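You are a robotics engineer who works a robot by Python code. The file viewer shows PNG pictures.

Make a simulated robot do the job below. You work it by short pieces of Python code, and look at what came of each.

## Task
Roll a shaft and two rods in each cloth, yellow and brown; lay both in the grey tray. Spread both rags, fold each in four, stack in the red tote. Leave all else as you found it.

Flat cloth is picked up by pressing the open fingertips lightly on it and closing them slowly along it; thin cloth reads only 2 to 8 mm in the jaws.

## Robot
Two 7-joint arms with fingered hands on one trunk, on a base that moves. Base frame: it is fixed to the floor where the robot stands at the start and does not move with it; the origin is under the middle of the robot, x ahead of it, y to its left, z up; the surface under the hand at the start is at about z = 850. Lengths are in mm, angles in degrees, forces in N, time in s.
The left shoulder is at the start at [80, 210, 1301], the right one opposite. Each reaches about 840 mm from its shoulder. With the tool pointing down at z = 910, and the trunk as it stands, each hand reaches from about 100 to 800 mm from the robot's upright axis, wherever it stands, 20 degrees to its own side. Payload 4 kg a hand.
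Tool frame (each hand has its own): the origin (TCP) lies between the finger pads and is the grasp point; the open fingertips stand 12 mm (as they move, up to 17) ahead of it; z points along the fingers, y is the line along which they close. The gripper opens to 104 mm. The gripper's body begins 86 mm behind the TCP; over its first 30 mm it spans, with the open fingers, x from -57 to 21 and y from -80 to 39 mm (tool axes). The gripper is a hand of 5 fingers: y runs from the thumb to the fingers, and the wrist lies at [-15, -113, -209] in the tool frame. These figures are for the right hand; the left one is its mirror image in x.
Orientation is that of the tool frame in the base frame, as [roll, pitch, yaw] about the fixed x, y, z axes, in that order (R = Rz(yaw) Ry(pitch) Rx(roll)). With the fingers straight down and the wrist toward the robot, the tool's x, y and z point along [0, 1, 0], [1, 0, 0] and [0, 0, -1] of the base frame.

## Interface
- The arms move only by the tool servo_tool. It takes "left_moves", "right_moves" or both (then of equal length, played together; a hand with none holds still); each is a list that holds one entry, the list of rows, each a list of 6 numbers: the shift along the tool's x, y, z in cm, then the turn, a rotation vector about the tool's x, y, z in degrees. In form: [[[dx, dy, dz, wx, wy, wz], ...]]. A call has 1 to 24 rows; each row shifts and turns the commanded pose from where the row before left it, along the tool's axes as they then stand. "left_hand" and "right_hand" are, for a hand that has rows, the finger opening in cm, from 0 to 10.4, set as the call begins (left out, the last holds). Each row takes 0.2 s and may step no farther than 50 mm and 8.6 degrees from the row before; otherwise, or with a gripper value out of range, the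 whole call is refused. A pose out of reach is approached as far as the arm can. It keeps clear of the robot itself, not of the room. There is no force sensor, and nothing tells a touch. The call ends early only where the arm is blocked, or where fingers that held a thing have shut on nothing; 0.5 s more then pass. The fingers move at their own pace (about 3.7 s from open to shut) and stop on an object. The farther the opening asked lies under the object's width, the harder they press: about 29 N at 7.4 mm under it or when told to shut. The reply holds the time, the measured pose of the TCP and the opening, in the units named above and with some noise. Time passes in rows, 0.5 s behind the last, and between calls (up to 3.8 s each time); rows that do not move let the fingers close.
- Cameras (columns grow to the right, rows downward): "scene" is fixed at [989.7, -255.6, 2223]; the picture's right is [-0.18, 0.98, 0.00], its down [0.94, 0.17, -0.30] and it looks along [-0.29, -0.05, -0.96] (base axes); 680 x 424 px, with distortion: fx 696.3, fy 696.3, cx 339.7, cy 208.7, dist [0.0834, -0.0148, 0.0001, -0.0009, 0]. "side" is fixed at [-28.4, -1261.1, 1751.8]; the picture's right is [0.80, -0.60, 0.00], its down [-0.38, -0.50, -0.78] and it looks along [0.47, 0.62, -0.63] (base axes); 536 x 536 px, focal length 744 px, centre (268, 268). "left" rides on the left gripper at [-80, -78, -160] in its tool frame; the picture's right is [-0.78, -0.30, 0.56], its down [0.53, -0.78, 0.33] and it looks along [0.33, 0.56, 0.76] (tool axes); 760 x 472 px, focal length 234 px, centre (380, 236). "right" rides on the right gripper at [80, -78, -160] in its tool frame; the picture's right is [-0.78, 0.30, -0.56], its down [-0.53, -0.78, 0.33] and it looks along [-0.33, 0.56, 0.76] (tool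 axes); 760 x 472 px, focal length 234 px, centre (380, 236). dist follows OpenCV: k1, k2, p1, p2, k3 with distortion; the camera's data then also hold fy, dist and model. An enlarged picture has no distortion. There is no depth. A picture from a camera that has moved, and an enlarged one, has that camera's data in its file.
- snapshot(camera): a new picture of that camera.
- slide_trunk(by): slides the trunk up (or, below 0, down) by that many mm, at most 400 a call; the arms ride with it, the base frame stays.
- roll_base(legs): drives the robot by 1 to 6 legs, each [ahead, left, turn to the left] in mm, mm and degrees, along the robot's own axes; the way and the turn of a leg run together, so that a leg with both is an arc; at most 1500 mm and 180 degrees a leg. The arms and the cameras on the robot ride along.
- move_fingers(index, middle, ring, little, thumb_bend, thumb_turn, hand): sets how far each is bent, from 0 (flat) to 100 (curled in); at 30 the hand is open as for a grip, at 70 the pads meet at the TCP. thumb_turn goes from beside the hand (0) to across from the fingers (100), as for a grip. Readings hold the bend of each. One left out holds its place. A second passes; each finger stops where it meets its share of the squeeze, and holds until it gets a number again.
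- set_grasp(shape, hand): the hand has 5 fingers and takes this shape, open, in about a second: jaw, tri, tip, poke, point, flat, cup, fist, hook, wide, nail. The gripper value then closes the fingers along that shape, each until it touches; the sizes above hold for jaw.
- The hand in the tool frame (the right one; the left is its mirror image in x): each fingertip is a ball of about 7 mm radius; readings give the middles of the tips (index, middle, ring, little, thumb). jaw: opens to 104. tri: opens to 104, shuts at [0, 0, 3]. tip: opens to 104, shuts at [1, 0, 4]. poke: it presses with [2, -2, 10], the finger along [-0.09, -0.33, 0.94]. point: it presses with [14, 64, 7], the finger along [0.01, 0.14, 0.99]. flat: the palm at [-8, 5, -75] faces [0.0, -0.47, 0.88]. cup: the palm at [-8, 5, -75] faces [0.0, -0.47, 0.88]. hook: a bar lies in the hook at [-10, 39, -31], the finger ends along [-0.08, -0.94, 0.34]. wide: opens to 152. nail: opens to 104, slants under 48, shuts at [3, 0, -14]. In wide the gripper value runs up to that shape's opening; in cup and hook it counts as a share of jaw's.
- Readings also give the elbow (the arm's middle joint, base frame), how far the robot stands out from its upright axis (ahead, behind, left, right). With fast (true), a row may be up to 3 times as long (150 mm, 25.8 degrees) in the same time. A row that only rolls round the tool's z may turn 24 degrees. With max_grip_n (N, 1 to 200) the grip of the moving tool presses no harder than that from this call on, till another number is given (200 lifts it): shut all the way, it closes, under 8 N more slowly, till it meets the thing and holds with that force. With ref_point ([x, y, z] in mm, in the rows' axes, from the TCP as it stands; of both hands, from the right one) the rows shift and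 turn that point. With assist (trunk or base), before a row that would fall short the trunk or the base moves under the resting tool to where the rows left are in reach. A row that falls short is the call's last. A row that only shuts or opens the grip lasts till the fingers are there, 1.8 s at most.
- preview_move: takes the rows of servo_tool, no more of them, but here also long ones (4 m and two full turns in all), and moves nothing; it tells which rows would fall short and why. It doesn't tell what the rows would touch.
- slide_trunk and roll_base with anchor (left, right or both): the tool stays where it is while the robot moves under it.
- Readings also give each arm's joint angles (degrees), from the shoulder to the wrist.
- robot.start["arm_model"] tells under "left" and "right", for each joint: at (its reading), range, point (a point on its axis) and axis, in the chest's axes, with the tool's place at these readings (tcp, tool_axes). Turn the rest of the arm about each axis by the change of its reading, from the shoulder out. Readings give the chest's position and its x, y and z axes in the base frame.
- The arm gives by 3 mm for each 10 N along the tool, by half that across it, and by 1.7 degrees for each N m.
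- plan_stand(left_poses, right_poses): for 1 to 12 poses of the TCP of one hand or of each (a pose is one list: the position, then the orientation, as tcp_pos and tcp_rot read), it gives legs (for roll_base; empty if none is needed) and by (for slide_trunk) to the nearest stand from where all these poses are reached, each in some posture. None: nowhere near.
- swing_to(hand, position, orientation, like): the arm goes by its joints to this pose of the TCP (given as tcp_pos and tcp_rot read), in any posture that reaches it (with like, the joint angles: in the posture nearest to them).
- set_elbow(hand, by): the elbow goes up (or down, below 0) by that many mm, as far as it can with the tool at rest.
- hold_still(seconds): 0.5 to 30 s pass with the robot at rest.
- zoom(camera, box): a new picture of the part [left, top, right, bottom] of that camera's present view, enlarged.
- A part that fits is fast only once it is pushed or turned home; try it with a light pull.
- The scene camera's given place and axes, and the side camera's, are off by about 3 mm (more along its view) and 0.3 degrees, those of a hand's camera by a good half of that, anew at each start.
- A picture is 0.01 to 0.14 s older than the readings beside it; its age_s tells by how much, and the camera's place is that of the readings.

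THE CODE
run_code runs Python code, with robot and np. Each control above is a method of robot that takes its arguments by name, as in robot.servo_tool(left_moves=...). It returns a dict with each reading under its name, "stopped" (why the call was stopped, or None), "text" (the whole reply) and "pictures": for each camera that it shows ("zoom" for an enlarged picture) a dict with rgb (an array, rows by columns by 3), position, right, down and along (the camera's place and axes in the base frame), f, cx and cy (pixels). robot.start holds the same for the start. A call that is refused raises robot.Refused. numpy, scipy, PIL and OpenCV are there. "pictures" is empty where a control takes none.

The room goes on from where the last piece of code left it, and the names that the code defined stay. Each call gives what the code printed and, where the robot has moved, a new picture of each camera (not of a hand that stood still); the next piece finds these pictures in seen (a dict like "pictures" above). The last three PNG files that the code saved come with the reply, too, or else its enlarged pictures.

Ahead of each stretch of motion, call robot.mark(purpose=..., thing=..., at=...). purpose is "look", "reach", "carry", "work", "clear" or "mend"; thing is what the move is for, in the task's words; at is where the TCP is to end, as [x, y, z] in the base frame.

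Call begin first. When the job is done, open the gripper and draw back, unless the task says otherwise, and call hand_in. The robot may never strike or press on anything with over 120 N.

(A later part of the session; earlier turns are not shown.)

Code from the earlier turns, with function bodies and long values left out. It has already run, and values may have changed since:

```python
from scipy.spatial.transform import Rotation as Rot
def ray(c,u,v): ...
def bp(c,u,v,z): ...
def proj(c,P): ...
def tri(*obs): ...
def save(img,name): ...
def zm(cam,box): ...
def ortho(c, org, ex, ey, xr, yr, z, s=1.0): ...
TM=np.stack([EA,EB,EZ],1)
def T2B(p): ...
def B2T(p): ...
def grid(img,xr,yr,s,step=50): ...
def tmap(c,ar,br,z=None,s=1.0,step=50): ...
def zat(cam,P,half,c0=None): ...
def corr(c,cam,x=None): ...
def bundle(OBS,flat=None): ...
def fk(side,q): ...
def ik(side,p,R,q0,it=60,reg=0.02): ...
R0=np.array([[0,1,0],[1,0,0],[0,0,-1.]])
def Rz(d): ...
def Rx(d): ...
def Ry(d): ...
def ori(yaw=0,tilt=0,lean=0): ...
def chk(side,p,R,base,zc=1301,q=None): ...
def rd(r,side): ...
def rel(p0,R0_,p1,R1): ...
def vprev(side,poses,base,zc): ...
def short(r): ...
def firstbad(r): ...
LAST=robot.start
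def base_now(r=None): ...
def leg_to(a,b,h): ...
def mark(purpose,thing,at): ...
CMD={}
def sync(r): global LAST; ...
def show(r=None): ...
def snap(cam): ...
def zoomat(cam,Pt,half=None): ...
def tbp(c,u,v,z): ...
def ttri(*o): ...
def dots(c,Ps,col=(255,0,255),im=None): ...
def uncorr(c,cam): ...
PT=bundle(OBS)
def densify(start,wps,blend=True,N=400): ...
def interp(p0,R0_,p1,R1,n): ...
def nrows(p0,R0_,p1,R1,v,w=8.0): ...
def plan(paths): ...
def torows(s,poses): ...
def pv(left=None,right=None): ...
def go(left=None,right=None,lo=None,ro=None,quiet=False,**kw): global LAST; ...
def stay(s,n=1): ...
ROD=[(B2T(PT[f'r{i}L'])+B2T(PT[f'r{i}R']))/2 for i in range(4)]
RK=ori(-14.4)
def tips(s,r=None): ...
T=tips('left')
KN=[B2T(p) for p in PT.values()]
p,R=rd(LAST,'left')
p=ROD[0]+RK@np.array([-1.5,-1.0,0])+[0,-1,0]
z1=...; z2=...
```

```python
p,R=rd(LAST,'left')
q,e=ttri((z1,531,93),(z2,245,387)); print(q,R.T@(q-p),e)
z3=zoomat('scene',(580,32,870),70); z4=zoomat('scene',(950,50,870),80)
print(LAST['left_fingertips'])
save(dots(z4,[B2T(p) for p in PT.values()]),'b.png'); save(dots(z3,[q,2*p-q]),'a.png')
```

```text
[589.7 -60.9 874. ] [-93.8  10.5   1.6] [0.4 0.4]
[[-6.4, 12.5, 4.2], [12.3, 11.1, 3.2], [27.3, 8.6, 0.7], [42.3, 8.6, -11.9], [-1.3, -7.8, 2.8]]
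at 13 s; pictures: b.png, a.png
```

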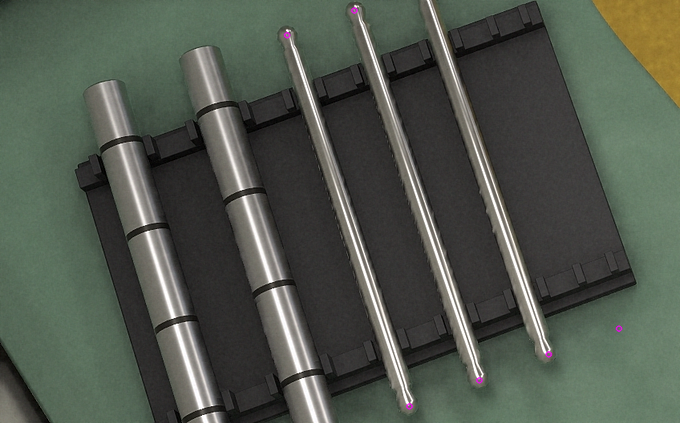

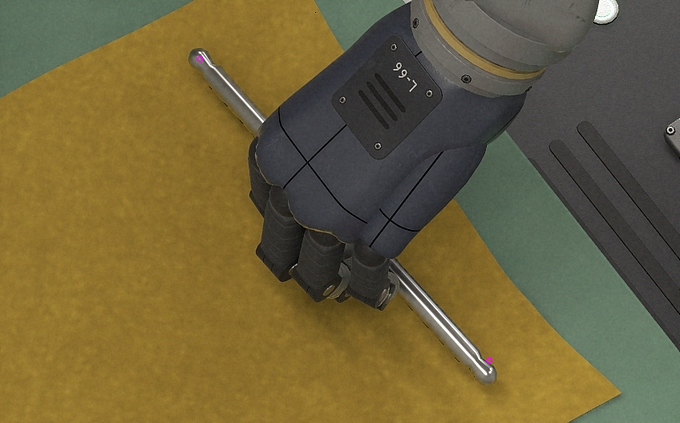

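```python
eL=tbp(z3,486,373,874); eR=tbp(z3,199,57,874); print(eL,eR)
d=eL-eR; yw=np.degrees(np.arctan2(-d[0],d[1])); cen=(eL+eR)/2; off=R.T@(cen-p); print(yw,off)
Rp=ori(-yw); tp=np.array([580,32,0.])-Rp@off; tp[2]=861.5
mark('carry','first rod to the yellow cloth',tp)
go(left=[(tp+[0,0,4],Rp,6),(tp,Rp,3)])
mark('clear','first rod',tp+[0,0,30])
go(left=stay('left'),lo=18)
z1=zoomat('left',(580,-10,860),130); z3=zoomat('scene',(580,32,860),70)
```

```text
[572.9 129.8 874. ] [589.3 -61.7 874. ]
4.892701520270426 [1.1 1.6 1.5]
t 13.8 stopped None base [299.8 -24.6   0. ] chest z 1300.9
  left [577.5  32.5 862.2] err [-0.8  1.5  0.7] [ 0.1 -0.1 -0. ] open 5.7 q [-35.6, -25.1, -13.8, 117.1, -32.6, -66.1, 48.0] elb [ 262.   277.1 1037. ]
  right [ 635.3 -397.  1048.6] err [-0.1  0.6  0.2] [0. 0. 0.] open 103.8 q [94.0, 23.0, -47.9, 126.4, 43.4, -105.0, -18.5] elb [ 356.  -334.5 1020. ]
t 15.0 stopped None base [299.8 -24.6   0. ] chest z 1300.8
  left [577.4  32.5 862.3] err [-0.9  1.5  0.8] [ 0.1 -0.1  0.1] open 19.5 q [-35.6, -25.1, -13.8, 117.1, -32.6, -66.2, 48.0] elb [ 262.   277.1 1037. ]
  right [ 635.2 -397.  1048.6] err [-0.2  0.6  0.2] [0. 0. 0.] open 103.8 q [94.0, 23.0, -47.9, 126.4, 43.4, -105.0, -18.5] elb [ 356.  -334.5 1020. ]
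at 15 s; pictures: scene, left, side, 111_zoom.png, 113_zoom.png
```

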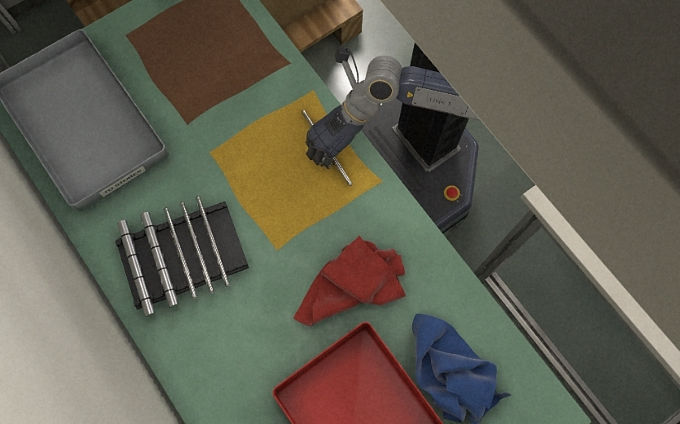

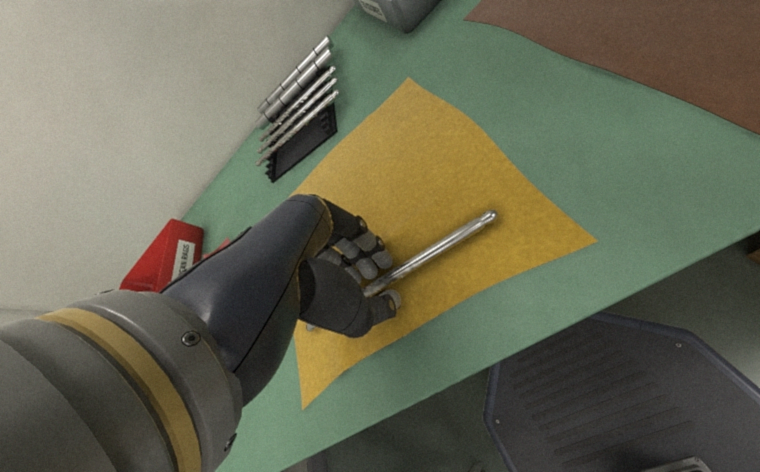

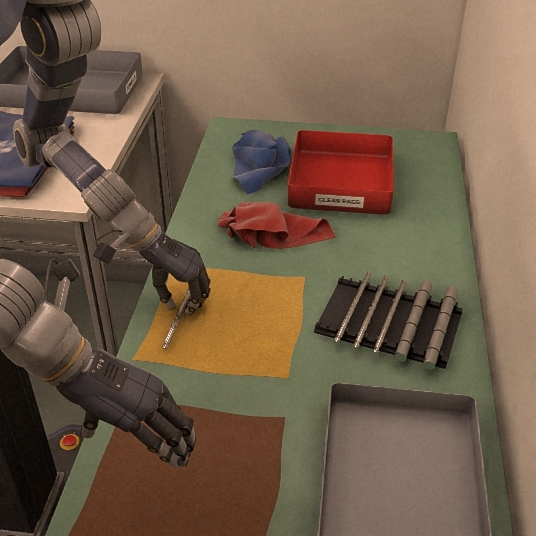

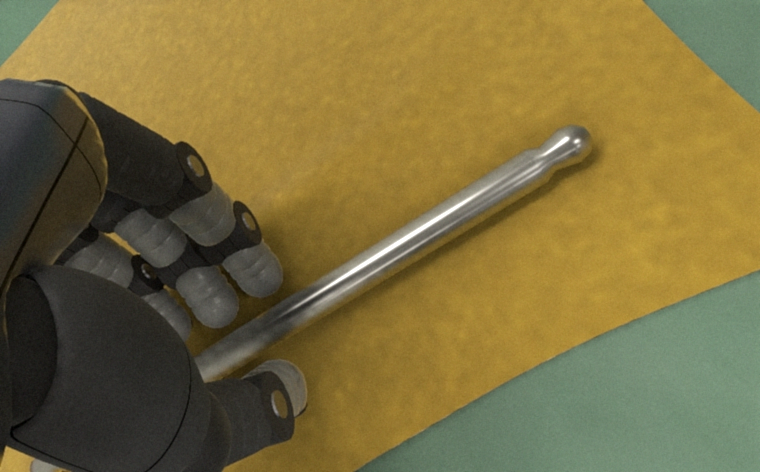

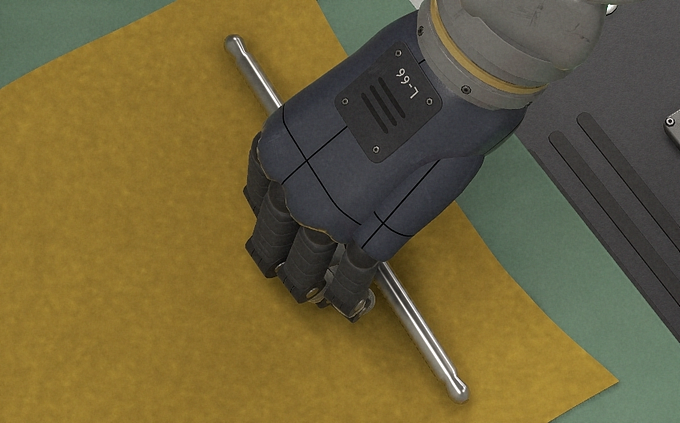

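```python
print(tbp(z3,459,393,856.5),tbp(z3,233,45,856.5), ttri((z3,233,45),(z1,571,145)))
def pick_rod(i,name,first=None):
    p=ROD[i]+RK@np.array([-1.5,-2.3,0])+[0,-1,0]
    mark('reach',name,p+[0,0,2.5])
    c,Rc=CMD['left']
    go(left=(first or [(c+[0,0,14],Rc,8),(c+[15,0,40],Rc,18)])+[(p+[-22,0,48],RK,36),(p+[0,0,22],RK,16),(p+[0,0,10],RK,7),(p+[0,0,2.5],RK,4)])
    go(left=stay('left'),lo=0,max_grip_n=12); print(LAST['left_fingertips'])
    return p
p=pick_rod(1,'second rod')
if LAST['left_opening']>4:
    mark('carry','second rod to the yellow cloth',(608,32,862))
    go(left=[(p+[0,0,12],RK,6),(p+[-8,-2,35],RK,14),(np.array([630,34,895.]),ori(-4),32),(np.array([609,31,880.]),ori(-3),14)])
    z1=zoomat('left',(600,-10,870),130); z3=zoomat('scene',(600,32,870),70); print(LAST['left_fingertips'])
```

```text
[585.8 128.9 856.5] [572.1 -61.6 856.5] (array([571.8, -61.4, 855.8]), array([0.4, 0.4]))
t 19.2 stopped None base [299.8 -24.6   0. ] chest z 1300.9
  left [879.6  69.8 874.1] err [-0.1  0.9  2.9] [ 0.1 -0.5  0.1] open 19.2 q [-15.2, 24.7, 6.1, 73.6, 0.8, -60.8, -5.8] elb [ 479.6  159.5 1020. ]
  right [ 634.7 -397.3 1048.7] err [-0.7  0.3  0.3] [0. 0. 0.] open 103.8 q [94.2, 22.9, -47.8, 126.5, 43.5, -105.1, -18.6] elb [ 355.3 -333.8 1020. ]
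t 20.7 stopped None base [299.8 -24.6   0. ] chest z 1300.9
  left [880.3  69.8 872.4] err [0.6 0.8 1.2] [ 0.1 -0.2  0.1] open 6.9 q [-15.2, 24.8, 6.1, 73.4, 0.8, -60.9, -5.8] elb [ 480.3  158.8 1020. ]
  right [ 635.7 -397.2 1048.4] err [0.3 0.4 0. ] [0. 0. 0.] open 103.8 q [94.2, 22.9, -47.8, 126.6, 43.5, -105.1, -18.6] elb [ 355.3 -333.8 1019. ]
[[-7.6, 10.9, 5.4], [10.6, 11.6, 4.3], [27.1, 11.5, 0.1], [42.8, 7.8, -12.5], [-0.1, -9.1, 1.3]]
t 23.8 stopped None base [299.8 -24.6   0. ] chest z 1300.9
  left [608.3  32.6 880. ] err [-0.7  1.6  0. ] [-0.3  0.  -0.3] open 6.6 q [-35.2, -19.1, -10.1, 117.6, -27.9, -70.6, 43.4] elb [ 283.7  259.1 1024. ]
  right [ 635.4 -397.  1048.5] err [0.1 0.6 0.1] [0. 0. 0.] open 103.8 q [94.0, 23.1, -47.9, 126.4, 43.4, -105.0, -18.5] elb [ 356.  -334.5 1020. ]
[[-4.9, 10.2, 5.1], [10.7, 11.1, 2.8], [27.1, 11.5, 0.1], [42.8, 7.8, -12.5], [-0.1, -9.1, 1.3]]
at 24 s; pictures: scene, left, side, 119_zoom.png, 121_zoom.png
```

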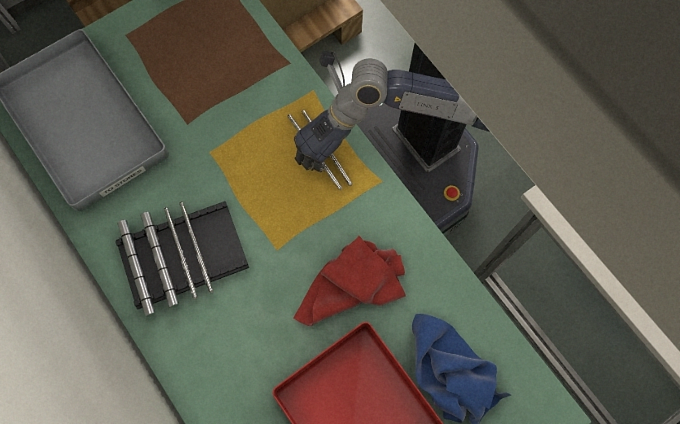

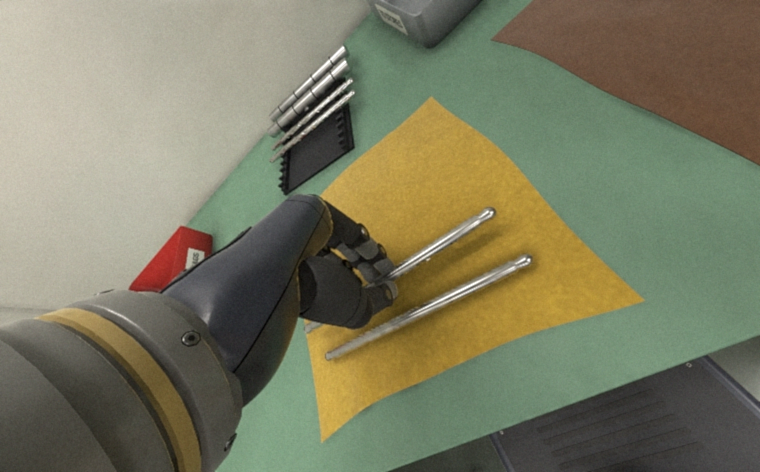

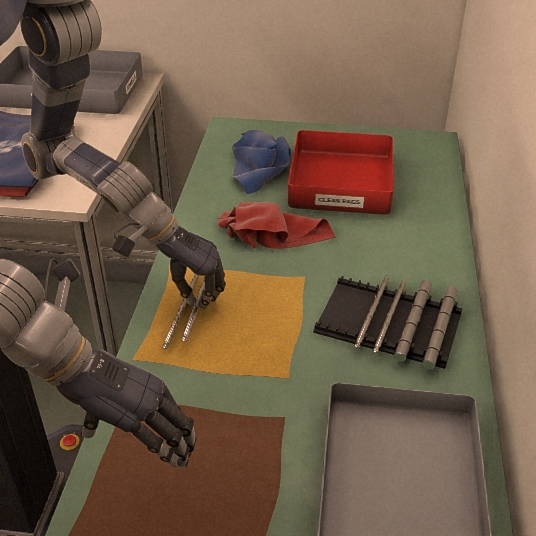

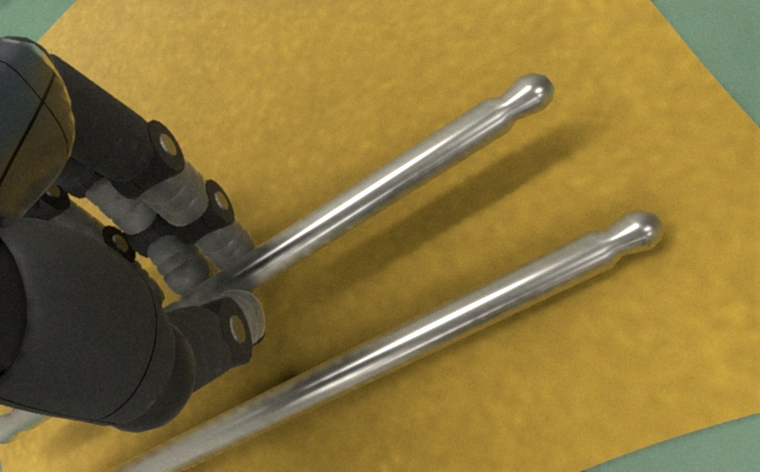

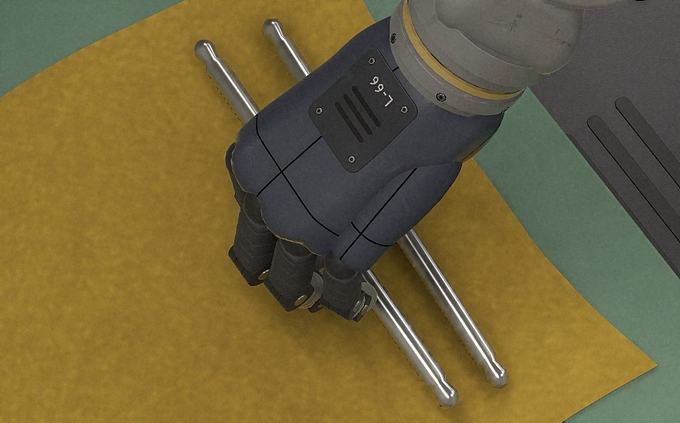

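```python
eR,e=ttri((z1,535,92),(z3,204,49)); eL=tbp(z3,450,398,eR[2]); print(eR,e,eL,np.linalg.norm(eL-eR))
print('rod0',tbp(z3,273,28,856),tbp(z3,498,378,856))
Rp=ori(-1); tp=np.array([606,30.5,861.5])
go(left=[(tp+[0,0,6],Rp,7),(tp,Rp,3)])
mark('clear','second rod',tp+[0,0,30])
go(left=stay('left'),lo=16)
z1=zoomat('left',(600,-10,860),130); z3=zoomat('scene',(600,32,860),70)
```

```text
[606.1 -61.8 877.5] [0.2 0.2] [612.  130.8 877.5] 192.64784757044512
rod0 [571.  -61.8 856. ] [585.6 129.3 856. ]
t 25.0 stopped None base [299.8 -24.6   0. ] chest z 1301.0
  left [605.5  31.6 862.9] err [-0.5  1.1  1.4] [ 0.2 -0.3 -0.2] open 6.3 q [-35.1, -19.4, -11.7, 114.3, -31.1, -69.1, 48.3] elb [ 282.3  260.5 1025. ]
  right [ 635.2 -397.  1048.6] err [-0.2  0.6  0.2] [-0.1 -0.  -0. ] open 103.8 q [94.0, 23.0, -47.9, 126.4, 43.4, -105.0, -18.5] elb [ 356.  -334.5 1020. ]
t 26.3 stopped None base [299.8 -24.6   0. ] chest z 1300.9
  left [605.4  31.5 862.4] err [-0.6  1.   0.9] [ 0.2 -0.2 -0.2] open 17.7 q [-35.1, -19.4, -11.7, 114.3, -31.0, -69.2, 48.3] elb [ 282.3  260.5 1025. ]
  right [ 635.3 -397.1 1048.5] err [-0.1  0.5  0.1] [0. 0. 0.] open 103.8 q [94.0, 23.0, -47.9, 126.4, 43.4, -105.0, -18.5] elb [ 356.  -334.5 1020. ]
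at 26 s; pictures: scene, left, side, 126_zoom.png, 128_zoom.png
```

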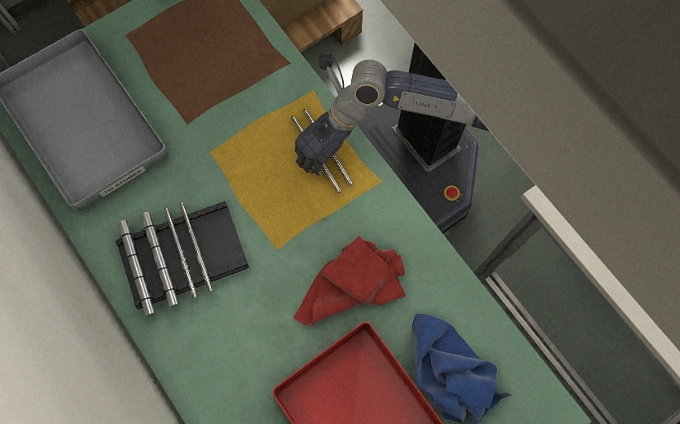

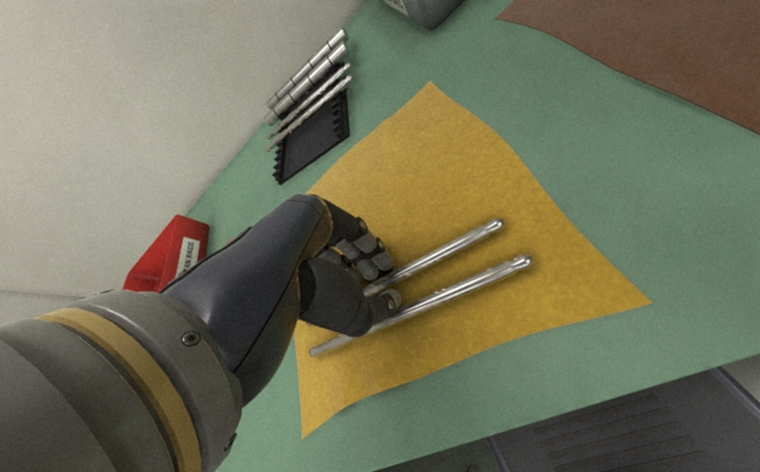

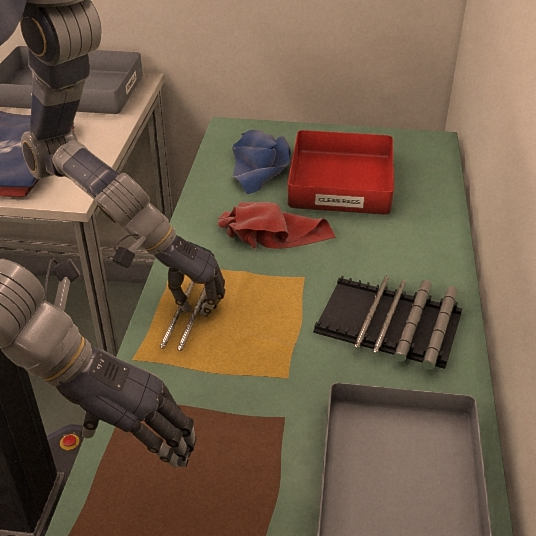

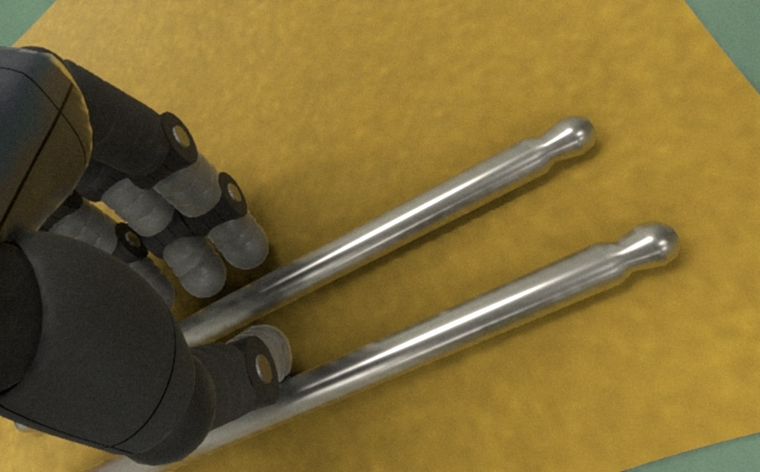

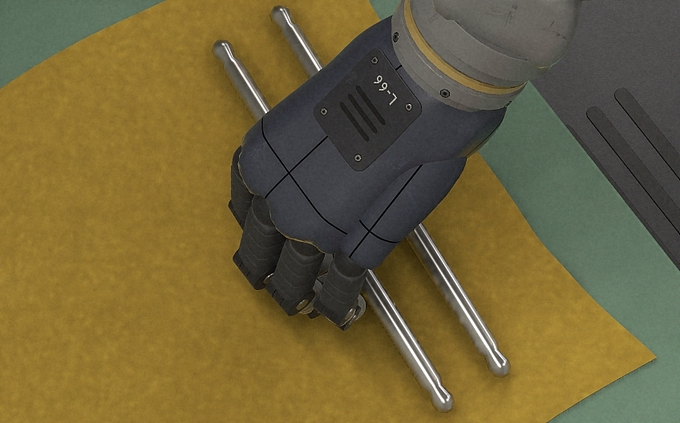

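```python
print('rod0',tbp(z3,280,15,856),tbp(z3,501,368,856),'rod1',tbp(z3,222,49,856),tbp(z3,444,403,856))
SH=[np.array([988.3,43.5,873.2]),np.array([1033.7,31.6,873.2])]
def pick_shaft(i,name):
    p=SH[i]+RK@np.array([-2,-1.0,0])+[0,-1,0]
    c,Rc=CMD['left']
    mark('clear','second rod',c+[0,0,16])
    go(left=[(c+[0,0,16],Rc,8)],quiet=True)
    mark('reach',name,p+[0,0,-1])
    go(left=[(c+[20,0,45],Rc,20),(p+[-25,0,52],RK,38),(p+[0,0,28],RK,16),(p+[0,0,10],RK,8),(p+[0,0,-1],RK,4)],lo=28)
    go(left=stay('left'),lo=0,max_grip_n=25); print(LAST['left_fingertips'])
    return p
p=pick_shaft(0,'first shaft')
if LAST['left_opening']>14:
    mark('carry','first shaft to the yellow cloth',(638,32,862))
    go(left=[(p+[0,0,8],RK,4),(p+[0,0,22],RK,8),(p+[-12,0,38],RK,12)])
    z1=zoomat('left',(980,0,900),130); z2=zoomat('side',(980,40,900),90); print(LAST['left_fingertips'])
```

```text
rod0 [567.2 -61.7 856. ] [584.1 129.8 856. ] rod1 [597.4 -63.  856. ] [613.2 128.6 856. ]
t 31.5 stopped None base [299.7 -24.5   0. ] chest z 1300.9
  left [985.5  41.  874.1] err [-1.4  0.2  1.9] [ 0.3 -0.2 -0.1] open 28.8 q [-12.9, 48.2, 2.5, 37.6, 0.5, -48.6, -4.3] elb [ 581.9  141.8 1086. ]
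  right [ 635.2 -397.3 1048.4] err [-0.1  0.3  0. ] [0. 0. 0.] open 103.8 q [94.2, 22.9, -47.8, 126.5, 43.5, -105.1, -18.6] elb [ 355.2 -333.7 1019. ]
t 33.0 stopped None base [299.8 -24.6   0. ] chest z 1300.8
  left [986.5  41.6 871.8] err [-0.4  0.8 -0.4] [ 0.4 -0.  -0.4] open 14.1 q [-12.8, 48.4, 2.4, 37.2, 0.6, -48.5, -4.7] elb [ 582.6  142.5 1087. ]
  right [ 635.8 -397.3 1048.4] err [0.4 0.3 0. ] [0. 0. 0.] open 103.8 q [94.3, 22.9, -47.7, 126.6, 43.6, -105.2, -18.7] elb [ 355.2 -333.7 1019. ]
[[-6.6, 13.9, 3.3], [10.5, 14.8, 4.1], [27.8, 15.1, 0.6], [43.3, 11.4, -11.8], [-0.3, -13.2, 2.2]]
t 34.9 stopped None base [299.7 -24.5   0. ] chest z 1300.9
  left [974.1  41.4 911.7] err [-0.8  0.6  0.5] [ 0.3  0.  -0.1] open 12.9 q [-13.3, 46.0, 2.3, 48.7, 0.2, -57.7, -3.6] elb [ 573.4  141.9 1078. ]
  right [ 635.7 -397.2 1048.4] err [0.3 0.4 0. ] [0. 0. 0.] open 103.8 q [94.3, 22.9, -47.7, 126.6, 43.6, -105.2, -18.7] elb [ 355.2 -333.7 1019. ]
[[-6.2, 14.0, 4.6], [10.6, 13.2, 4.0], [26.9, 12.8, 0.5], [42.5, 10.9, -11.7], [-2.4, -13.6, 1.7]]
at 35 s; pictures: scene, left, side, 135_zoom.png, 137_zoom.png
```

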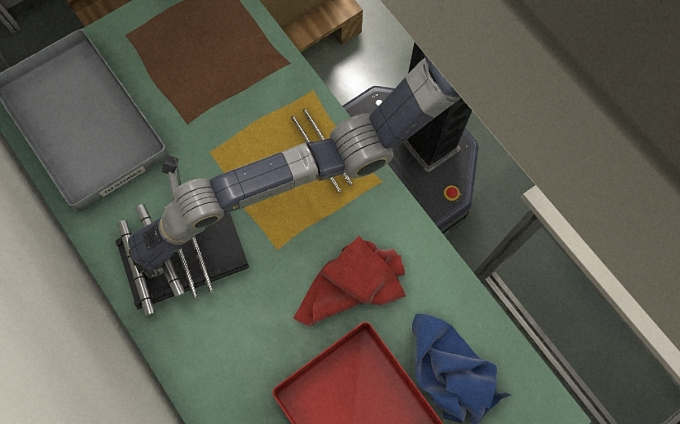

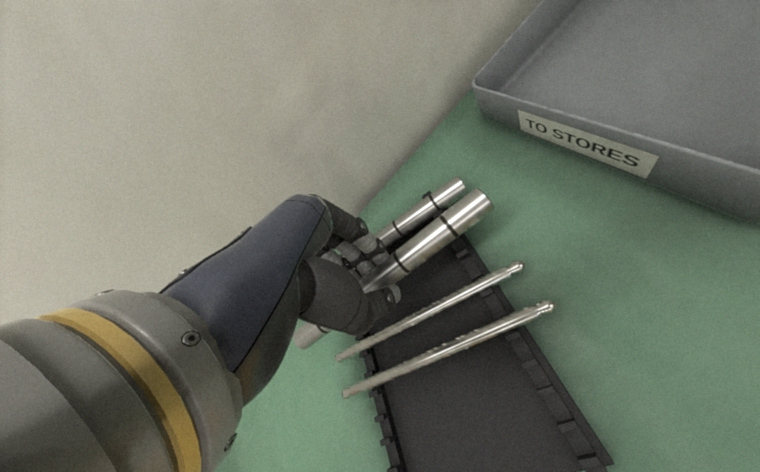

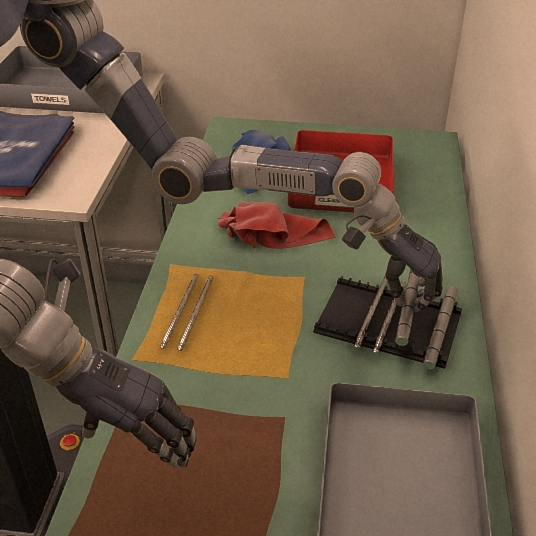

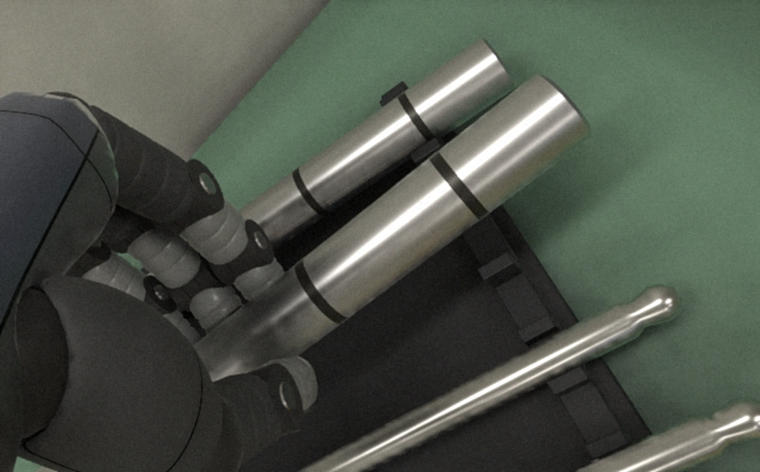

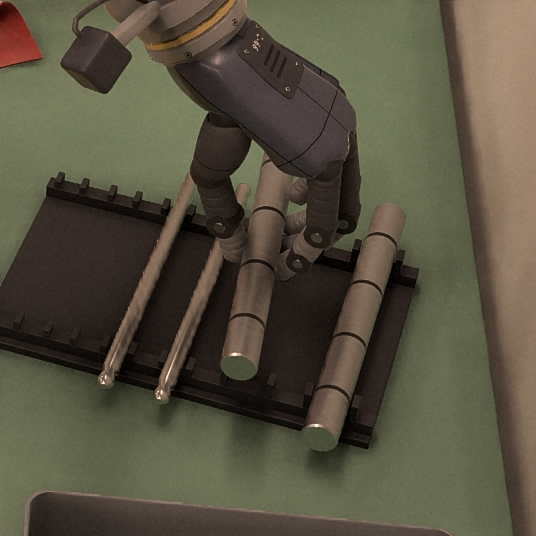

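```python
p,R=rd(LAST,'left'); q,e=ttri((z1,564,104),(z2,239,365)); print(R.T@(q-p),e)
go(left=[(np.array([930,40,913.]),ori(-13),18),(np.array([680,32,900.]),ori(-3),30),(np.array([641,30,882.]),ori(-2),14)])
z1=zoomat('left',(630,-10,870),130); z3=zoomat('scene',(620,32,870),70); print(LAST['left_fingertips'])
```

```text
[-97.1  12.1  -2.5] [0.3 0.3]
t 38.4 stopped None base [299.8 -24.6   0. ] chest z 1300.9
  left [639.8  31.3 883.2] err [-1.2  1.3  1.2] [ 0.3  0.1 -0.4] open 12.9 q [-30.9, -13.1, -10.0, 114.5, -25.2, -72.3, 38.9] elb [ 303.9  236.9 1013. ]
  right [ 635.5 -397.  1048.4] err [0.1 0.6 0. ] [0. 0. 0.] open 103.8 q [94.0, 23.0, -47.9, 126.4, 43.4, -105.0, -18.5] elb [ 356.  -334.5 1020. ]
[[-6.4, 14.0, 3.2], [10.6, 13.2, 4.0], [26.9, 12.8, 0.5], [42.5, 10.9, -11.7], [-0.4, -13.2, 1.3]]
at 38 s; pictures: scene, left, side, 141_zoom.png, 143_zoom.png
```

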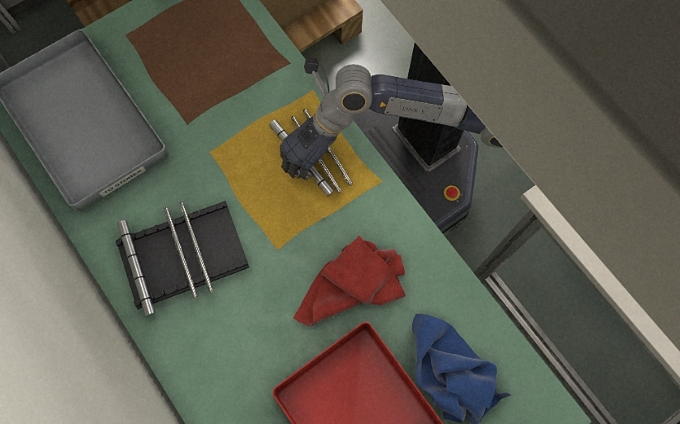

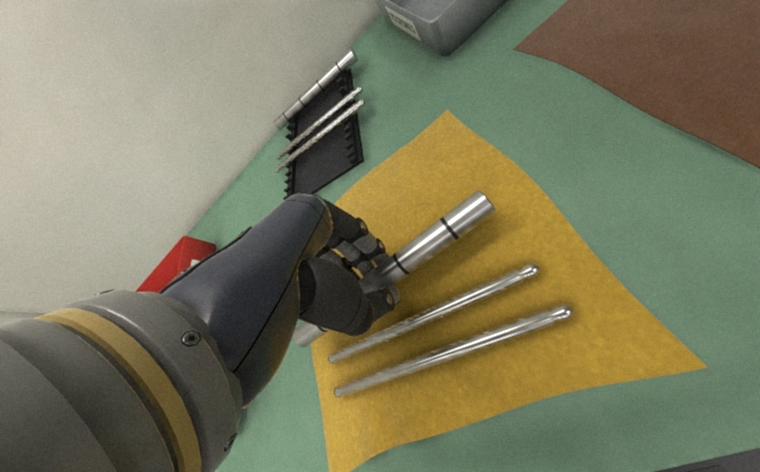

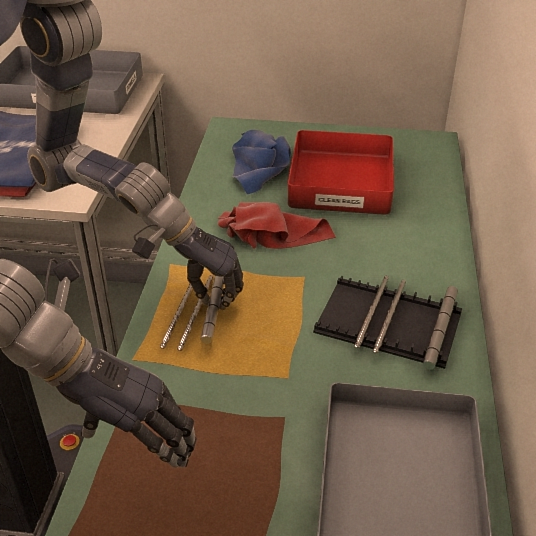

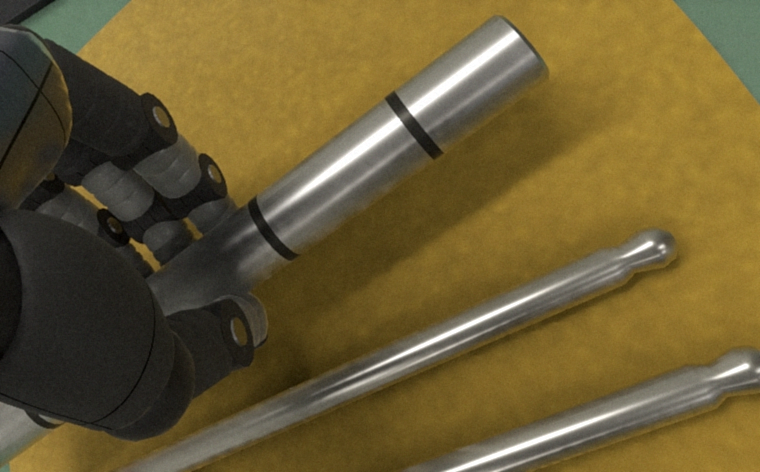

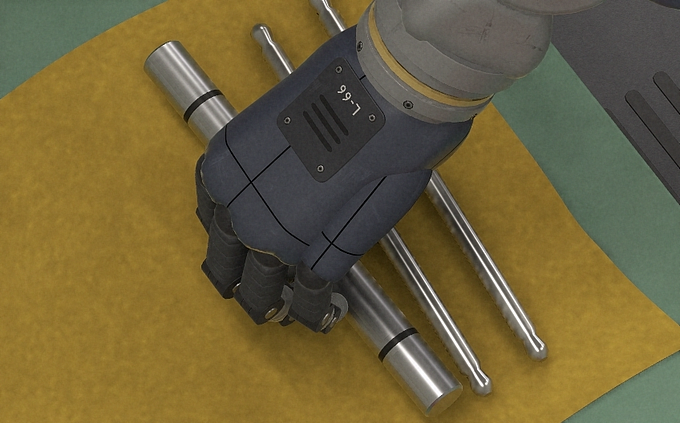

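```python
Rp=ori(-5.5); tp=np.array([639.5,30,861.0])
go(left=[(tp+[0,0,6],Rp,7),(tp,Rp,3)])
mark('clear','first shaft',tp+[0,0,40])
go(left=stay('left'),lo=25); print(LAST['left_fingertips'])
go(left=[(tp+[0,0,12],Rp,6),(tp+[0,0,40],Rp,14)])
z1=zoomat('left',(600,-10,860),150); z3=zoomat('scene',(600,32,860),80); z2=zoomat('side',(600,0,860),70)
```

```text
t 39.7 stopped None base [299.8 -24.6   0. ] chest z 1301.2
  left [639.5  31.2 862. ] err [0.  1.2 1. ] [ 0.1 -0.   0.1] open 12.9 q [-33.9, -14.9, -6.1, 111.5, -23.3, -66.3, 37.4] elb [ 298.3  244.1 1016. ]
  right [ 635.5 -397.  1048.4] err [0.1 0.6 0. ] [0. 0. 0.] open 103.8 q [94.0, 22.9, -47.9, 126.4, 43.3, -105.0, -18.6] elb [ 355.3 -333.8 1020. ]
t 41.0 stopped None base [299.8 -24.6   0. ] chest z 1301.2
  left [638.9  31.7 862. ] err [-0.6  1.7  1. ] [ 0.2 -0.   0.1] open 25.5 q [-33.9, -15.0, -6.0, 111.6, -23.3, -66.3, 37.4] elb [ 297.6  244.8 1017. ]
  right [ 635.4 -397.  1048.4] err [0.  0.6 0. ] [0. 0. 0.] open 103.8 q [94.0, 22.9, -47.9, 126.4, 43.3, -104.9, -18.6] elb [ 355.3 -333.8 1020. ]
[[-5.9, 19.4, 2.8], [11.4, 18.7, 2.6], [28.4, 17.2, -0.1], [43.3, 19.2, -12.0], [-0.3, -17.2, 2.1]]
t 42.3 stopped None base [299.8 -24.6   0. ] chest z 1301.2
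  left [639.2  31.2 902.2] err [-0.3  1.2  1.2] [ 0.1 -0.1  0.1] open 24.6 q [-33.8, -12.7, -6.6, 117.9, -22.2, -74.4, 34.4] elb [ 307.4  239.  1013. ]
  right [ 635.5 -397.2 1048.4] err [0.1 0.4 0. ] [0. 0. 0.] open 103.8 q [94.0, 23.0, -47.9, 126.4, 43.3, -105.0, -18.6] elb [ 355.3 -333.8 1020. ]
at 42 s; pictures: scene, left, side, 149_zoom.png, 151_zoom.png, 153_zoom.png
```

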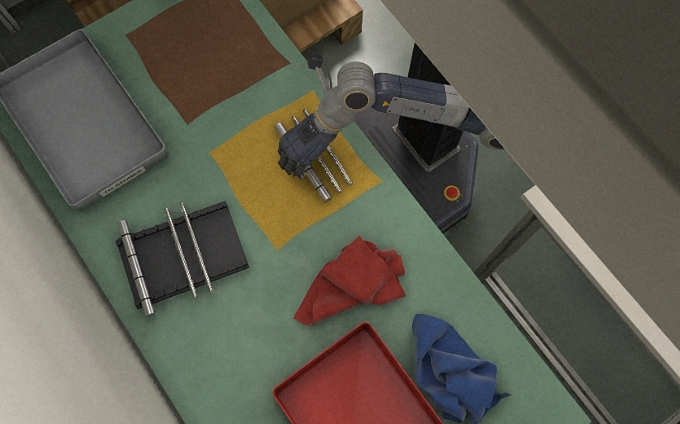

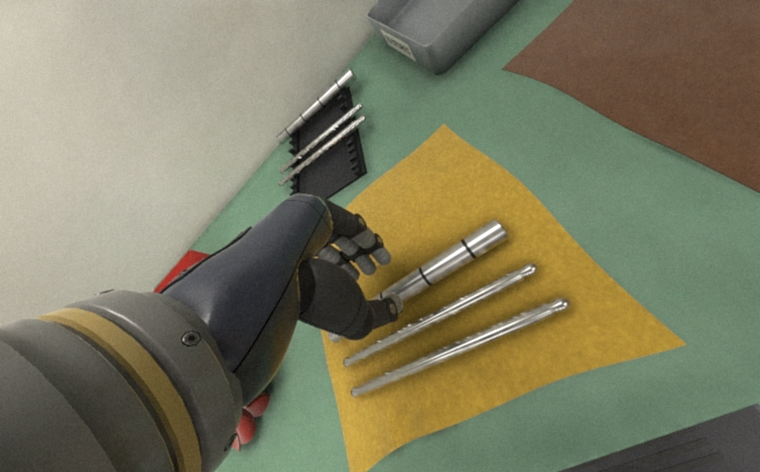

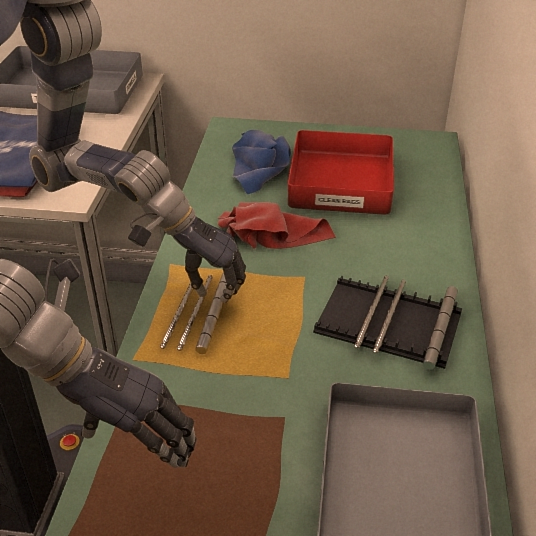

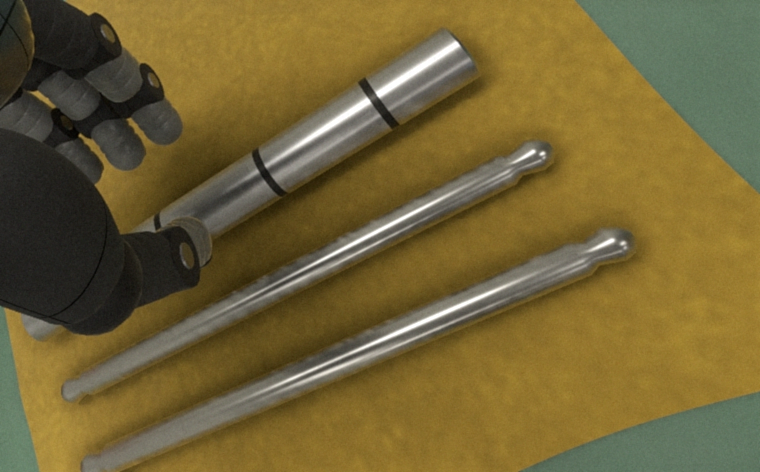

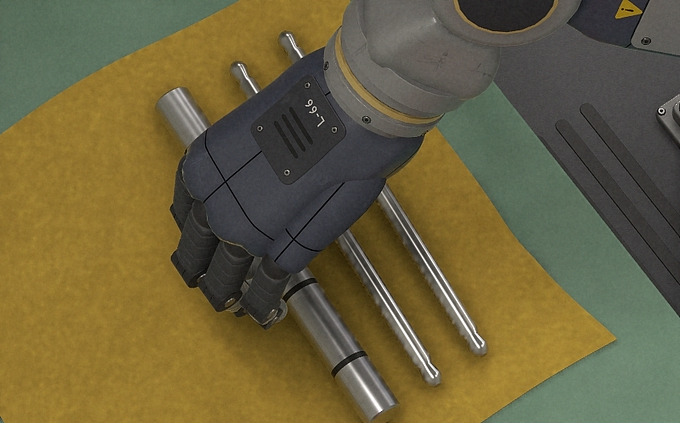

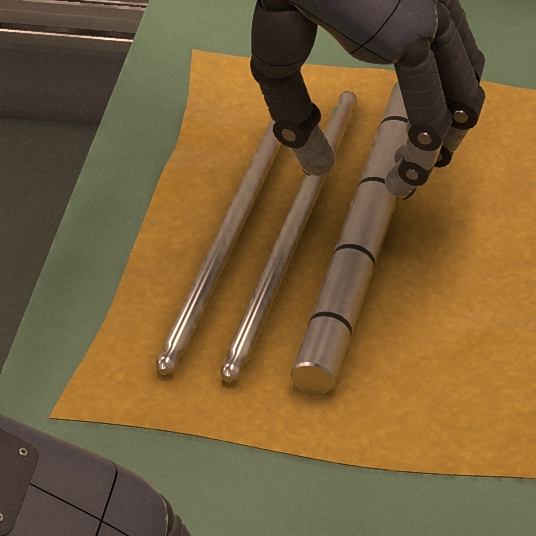

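```python
zs=zoomat('scene',(650,32,855),125)
save(tmap(zs,(480,820),(-140,200),z=851,s=2.5,step=20),'a.png')
def orb(yaw,tilt,roll=0): return Rx(roll)@Ry(tilt)@Rz(yaw)@R0
for yw in (75,60):
  for tl in (40,):
    print(yw,tl)
    pv(left=[((560,120,900),orb(-yw/2,0)),((542,128,880),orb(-yw,0)),((542,128,859),orb(-yw,0)),((550,107,859),orb(-yw,0)),((590,107,895),orb(-yw,tl/2)),((665,107,875),orb(-yw,tl))],
       right=[((560,-200,960),orb(yw/2,0)),((540,-59,880),orb(yw,0)),((540,-59,859),orb(yw,0)),((545,-38,859),orb(yw,0)),((590,-38,895),orb(yw,tl/2)),((665,-38,875),orb(yw,tl))])
```

```text
75 40
preview: right hand would fall short: row 6 (row 6: joint 1 at its end (1 is at the shoulder); short by 53.0 mm and 14.0 degrees; another posture of the arm reaches the last pose; with assist the robot looks for a place from which the rows are in reach)
60 40
preview: right hand would fall short: row 6 (row 6: joint 1 at its end (1 is at the shoulder); short by 38.0 mm and 10.0 degrees; another posture of the arm reaches the last pose; with assist the robot looks for a place from which the rows are in reach)
at 42 s; pictures: scene, side, a.png
```

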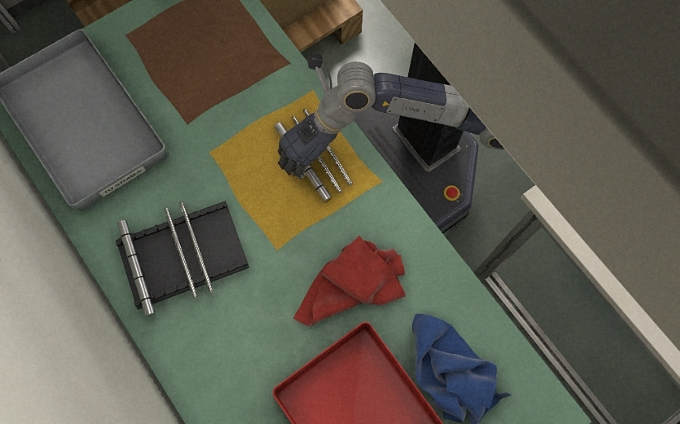

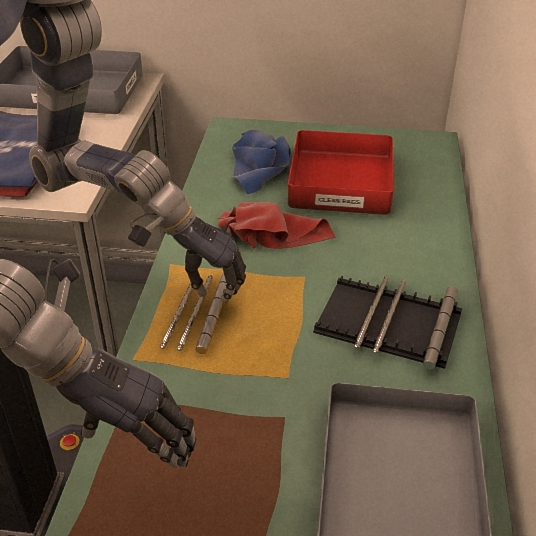

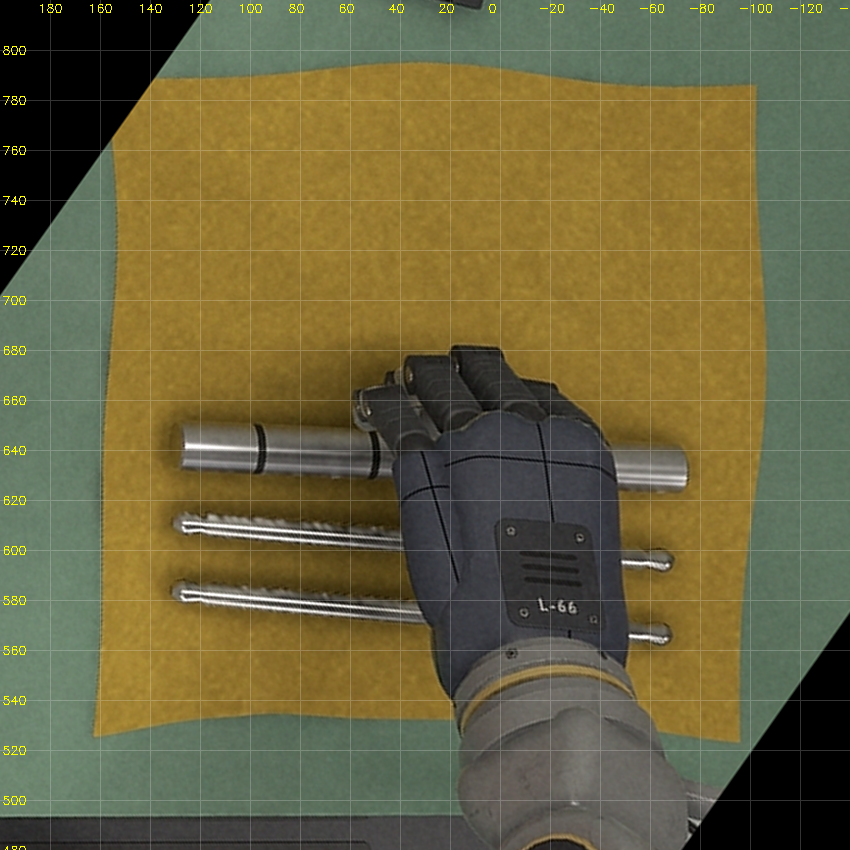

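```python
ql=np.array(LAST['left_joint angles'])
print(fk('left',ql)[:2]); print(fk('right',ql)[:2])
b=base_now()
for p,R in [((540,-100,930),orb(60,0)),((540,-59,880),orb(75,0)),((590,-38,895),orb(75,20)),((665,-38,875),orb(75,40)),((770,-60,860),orb(75,0))]:
    q,e,P=chk('right',p,R,b,1301,q=ql); print(q,round(e,1),P[3])
print(robot.swing_to.__doc__)
```

```text
(array([ 339.1,   53.1, -398.6]), array([[ 0.1,  1. ,  0. ],
       [ 1. , -0.1, -0. ],
       [ 0. ,  0. , -1. ]]))
(array([ 339. ,  -51.1, -398.5]), array([[-0.1,  1. ,  0. ],
       [ 1. ,  0.1, -0. ],
       [-0. ,  0. , -1. ]]))
[-43.4 -32.4  19.2 133.   29.7 -70.1 -32.3] 0.0 [ 245.2 -350.  1058.2]
[-50.1 -25.1  18.7 120.   33.1 -68.5 -44.7] 0.0 [ 280.8 -339.9 1037.6]
[-28.8   3.2  12.4 101.6  36.4 -99.5 -44.3] 0.0 [ 373.9 -231.  1000.8]
[  -4.9   27.2  -10.6   63.    47.7 -103.7  -42.4] 0.0 [ 497.7 -227.  1025.8]
[-17.8  20.8  12.1  76.3  30.3 -83.1 -69.1] 0.0 [ 461.  -202.6 1014.1]
None
at 42 s; pictures: none, as the robot has not moved
```

```python
mark('reach','front corners of the yellow cloth',(545,124,880))
r=robot.set_grasp(shape='tip',hand='left'); LAST=r; print(r['left_fingertips'])
go(left=[((590,85,905),orb(-42,0),20),((545,124,885),orb(-75,0),20)],lo=46); print(LAST['left_fingertips'])
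r=robot.set_grasp(shape='tip',hand='right'); LAST=r
def eul(R): return [float(x) for x in Rot.from_matrix(TM@R).as_euler('xyz',degrees=True)]
def swing(s,p,R,like=None):
    global LAST
    a=dict(hand=s,position=[float(x) for x in T2B(p)],orientation=eul(R))
    if like is not None: a['like']=[float(x) for x in like]
    r=robot.swing_to(**a); LAST=r; CMD[s]=(np.array(p,float),R); show(r); return r
mark('reach','front corners of the yellow cloth',(541,-58,880))
r=swing('right',(541,-85,935),orb(68,0),[-47,-30,19,130,31,-70,-37]); print(r['text'].split('\n')[0])
```

```text
[[0.8, 56.4, 3.3], [9.6, -4.1, -45.7], [24.5, -8.5, -51.2], [35.8, -8.7, -59.2], [0.3, -58.9, 1.8]]
t 46.6 stopped None base [299.8 -24.6   0. ] chest z 1301.0
  left [544.7 125.7 884.6] err [-0.3  1.7 -0.4] [-0.1 -0.3  0.1] open 44.7 q [-46.5, -35.8, 39.3, 120.9, 55.1, -74.3, -65.8] elb [ 238.5  317.  1067. ]
  right [ 635.2 -396.6 1048.7] err [-0.1  1.   0.3] [-0.1 -0.  -0. ] open 103.8 q [94.0, 23.0, -47.9, 126.4, 43.4, -105.0, -18.5] elb [ 356.  -334.5 1020. ]
[[0.1, 29.9, 4.3], [9.4, -4.3, -46.4], [24.3, -7.5, -55.2], [36.0, -8.7, -61.2], [-0.1, -30.4, 2.8]]
t 52.4 stopped None base [299.8 -24.6   0. ] chest z 1301.3
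  left [544.6 125.9 885.1] err [-0.4  1.9  0.1] [-0.1 -0.3  0.1] open 44.7 q [-46.6, -35.8, 39.3, 120.9, 55.0, -74.3, -65.8] elb [ 238.5  317.  1067. ]
  right [541.5 -84.6 935.4] err [0.5 0.4 0.4] [0.1 0.1 0.1] open 97.8 q [-45.8, -26.9, 22.4, 131.6, 33.5, -77.0, -38.7] elb [ 266.9 -334.7 1042. ]
time: 52.4
at 52 s; pictures: scene, right, left, side
```

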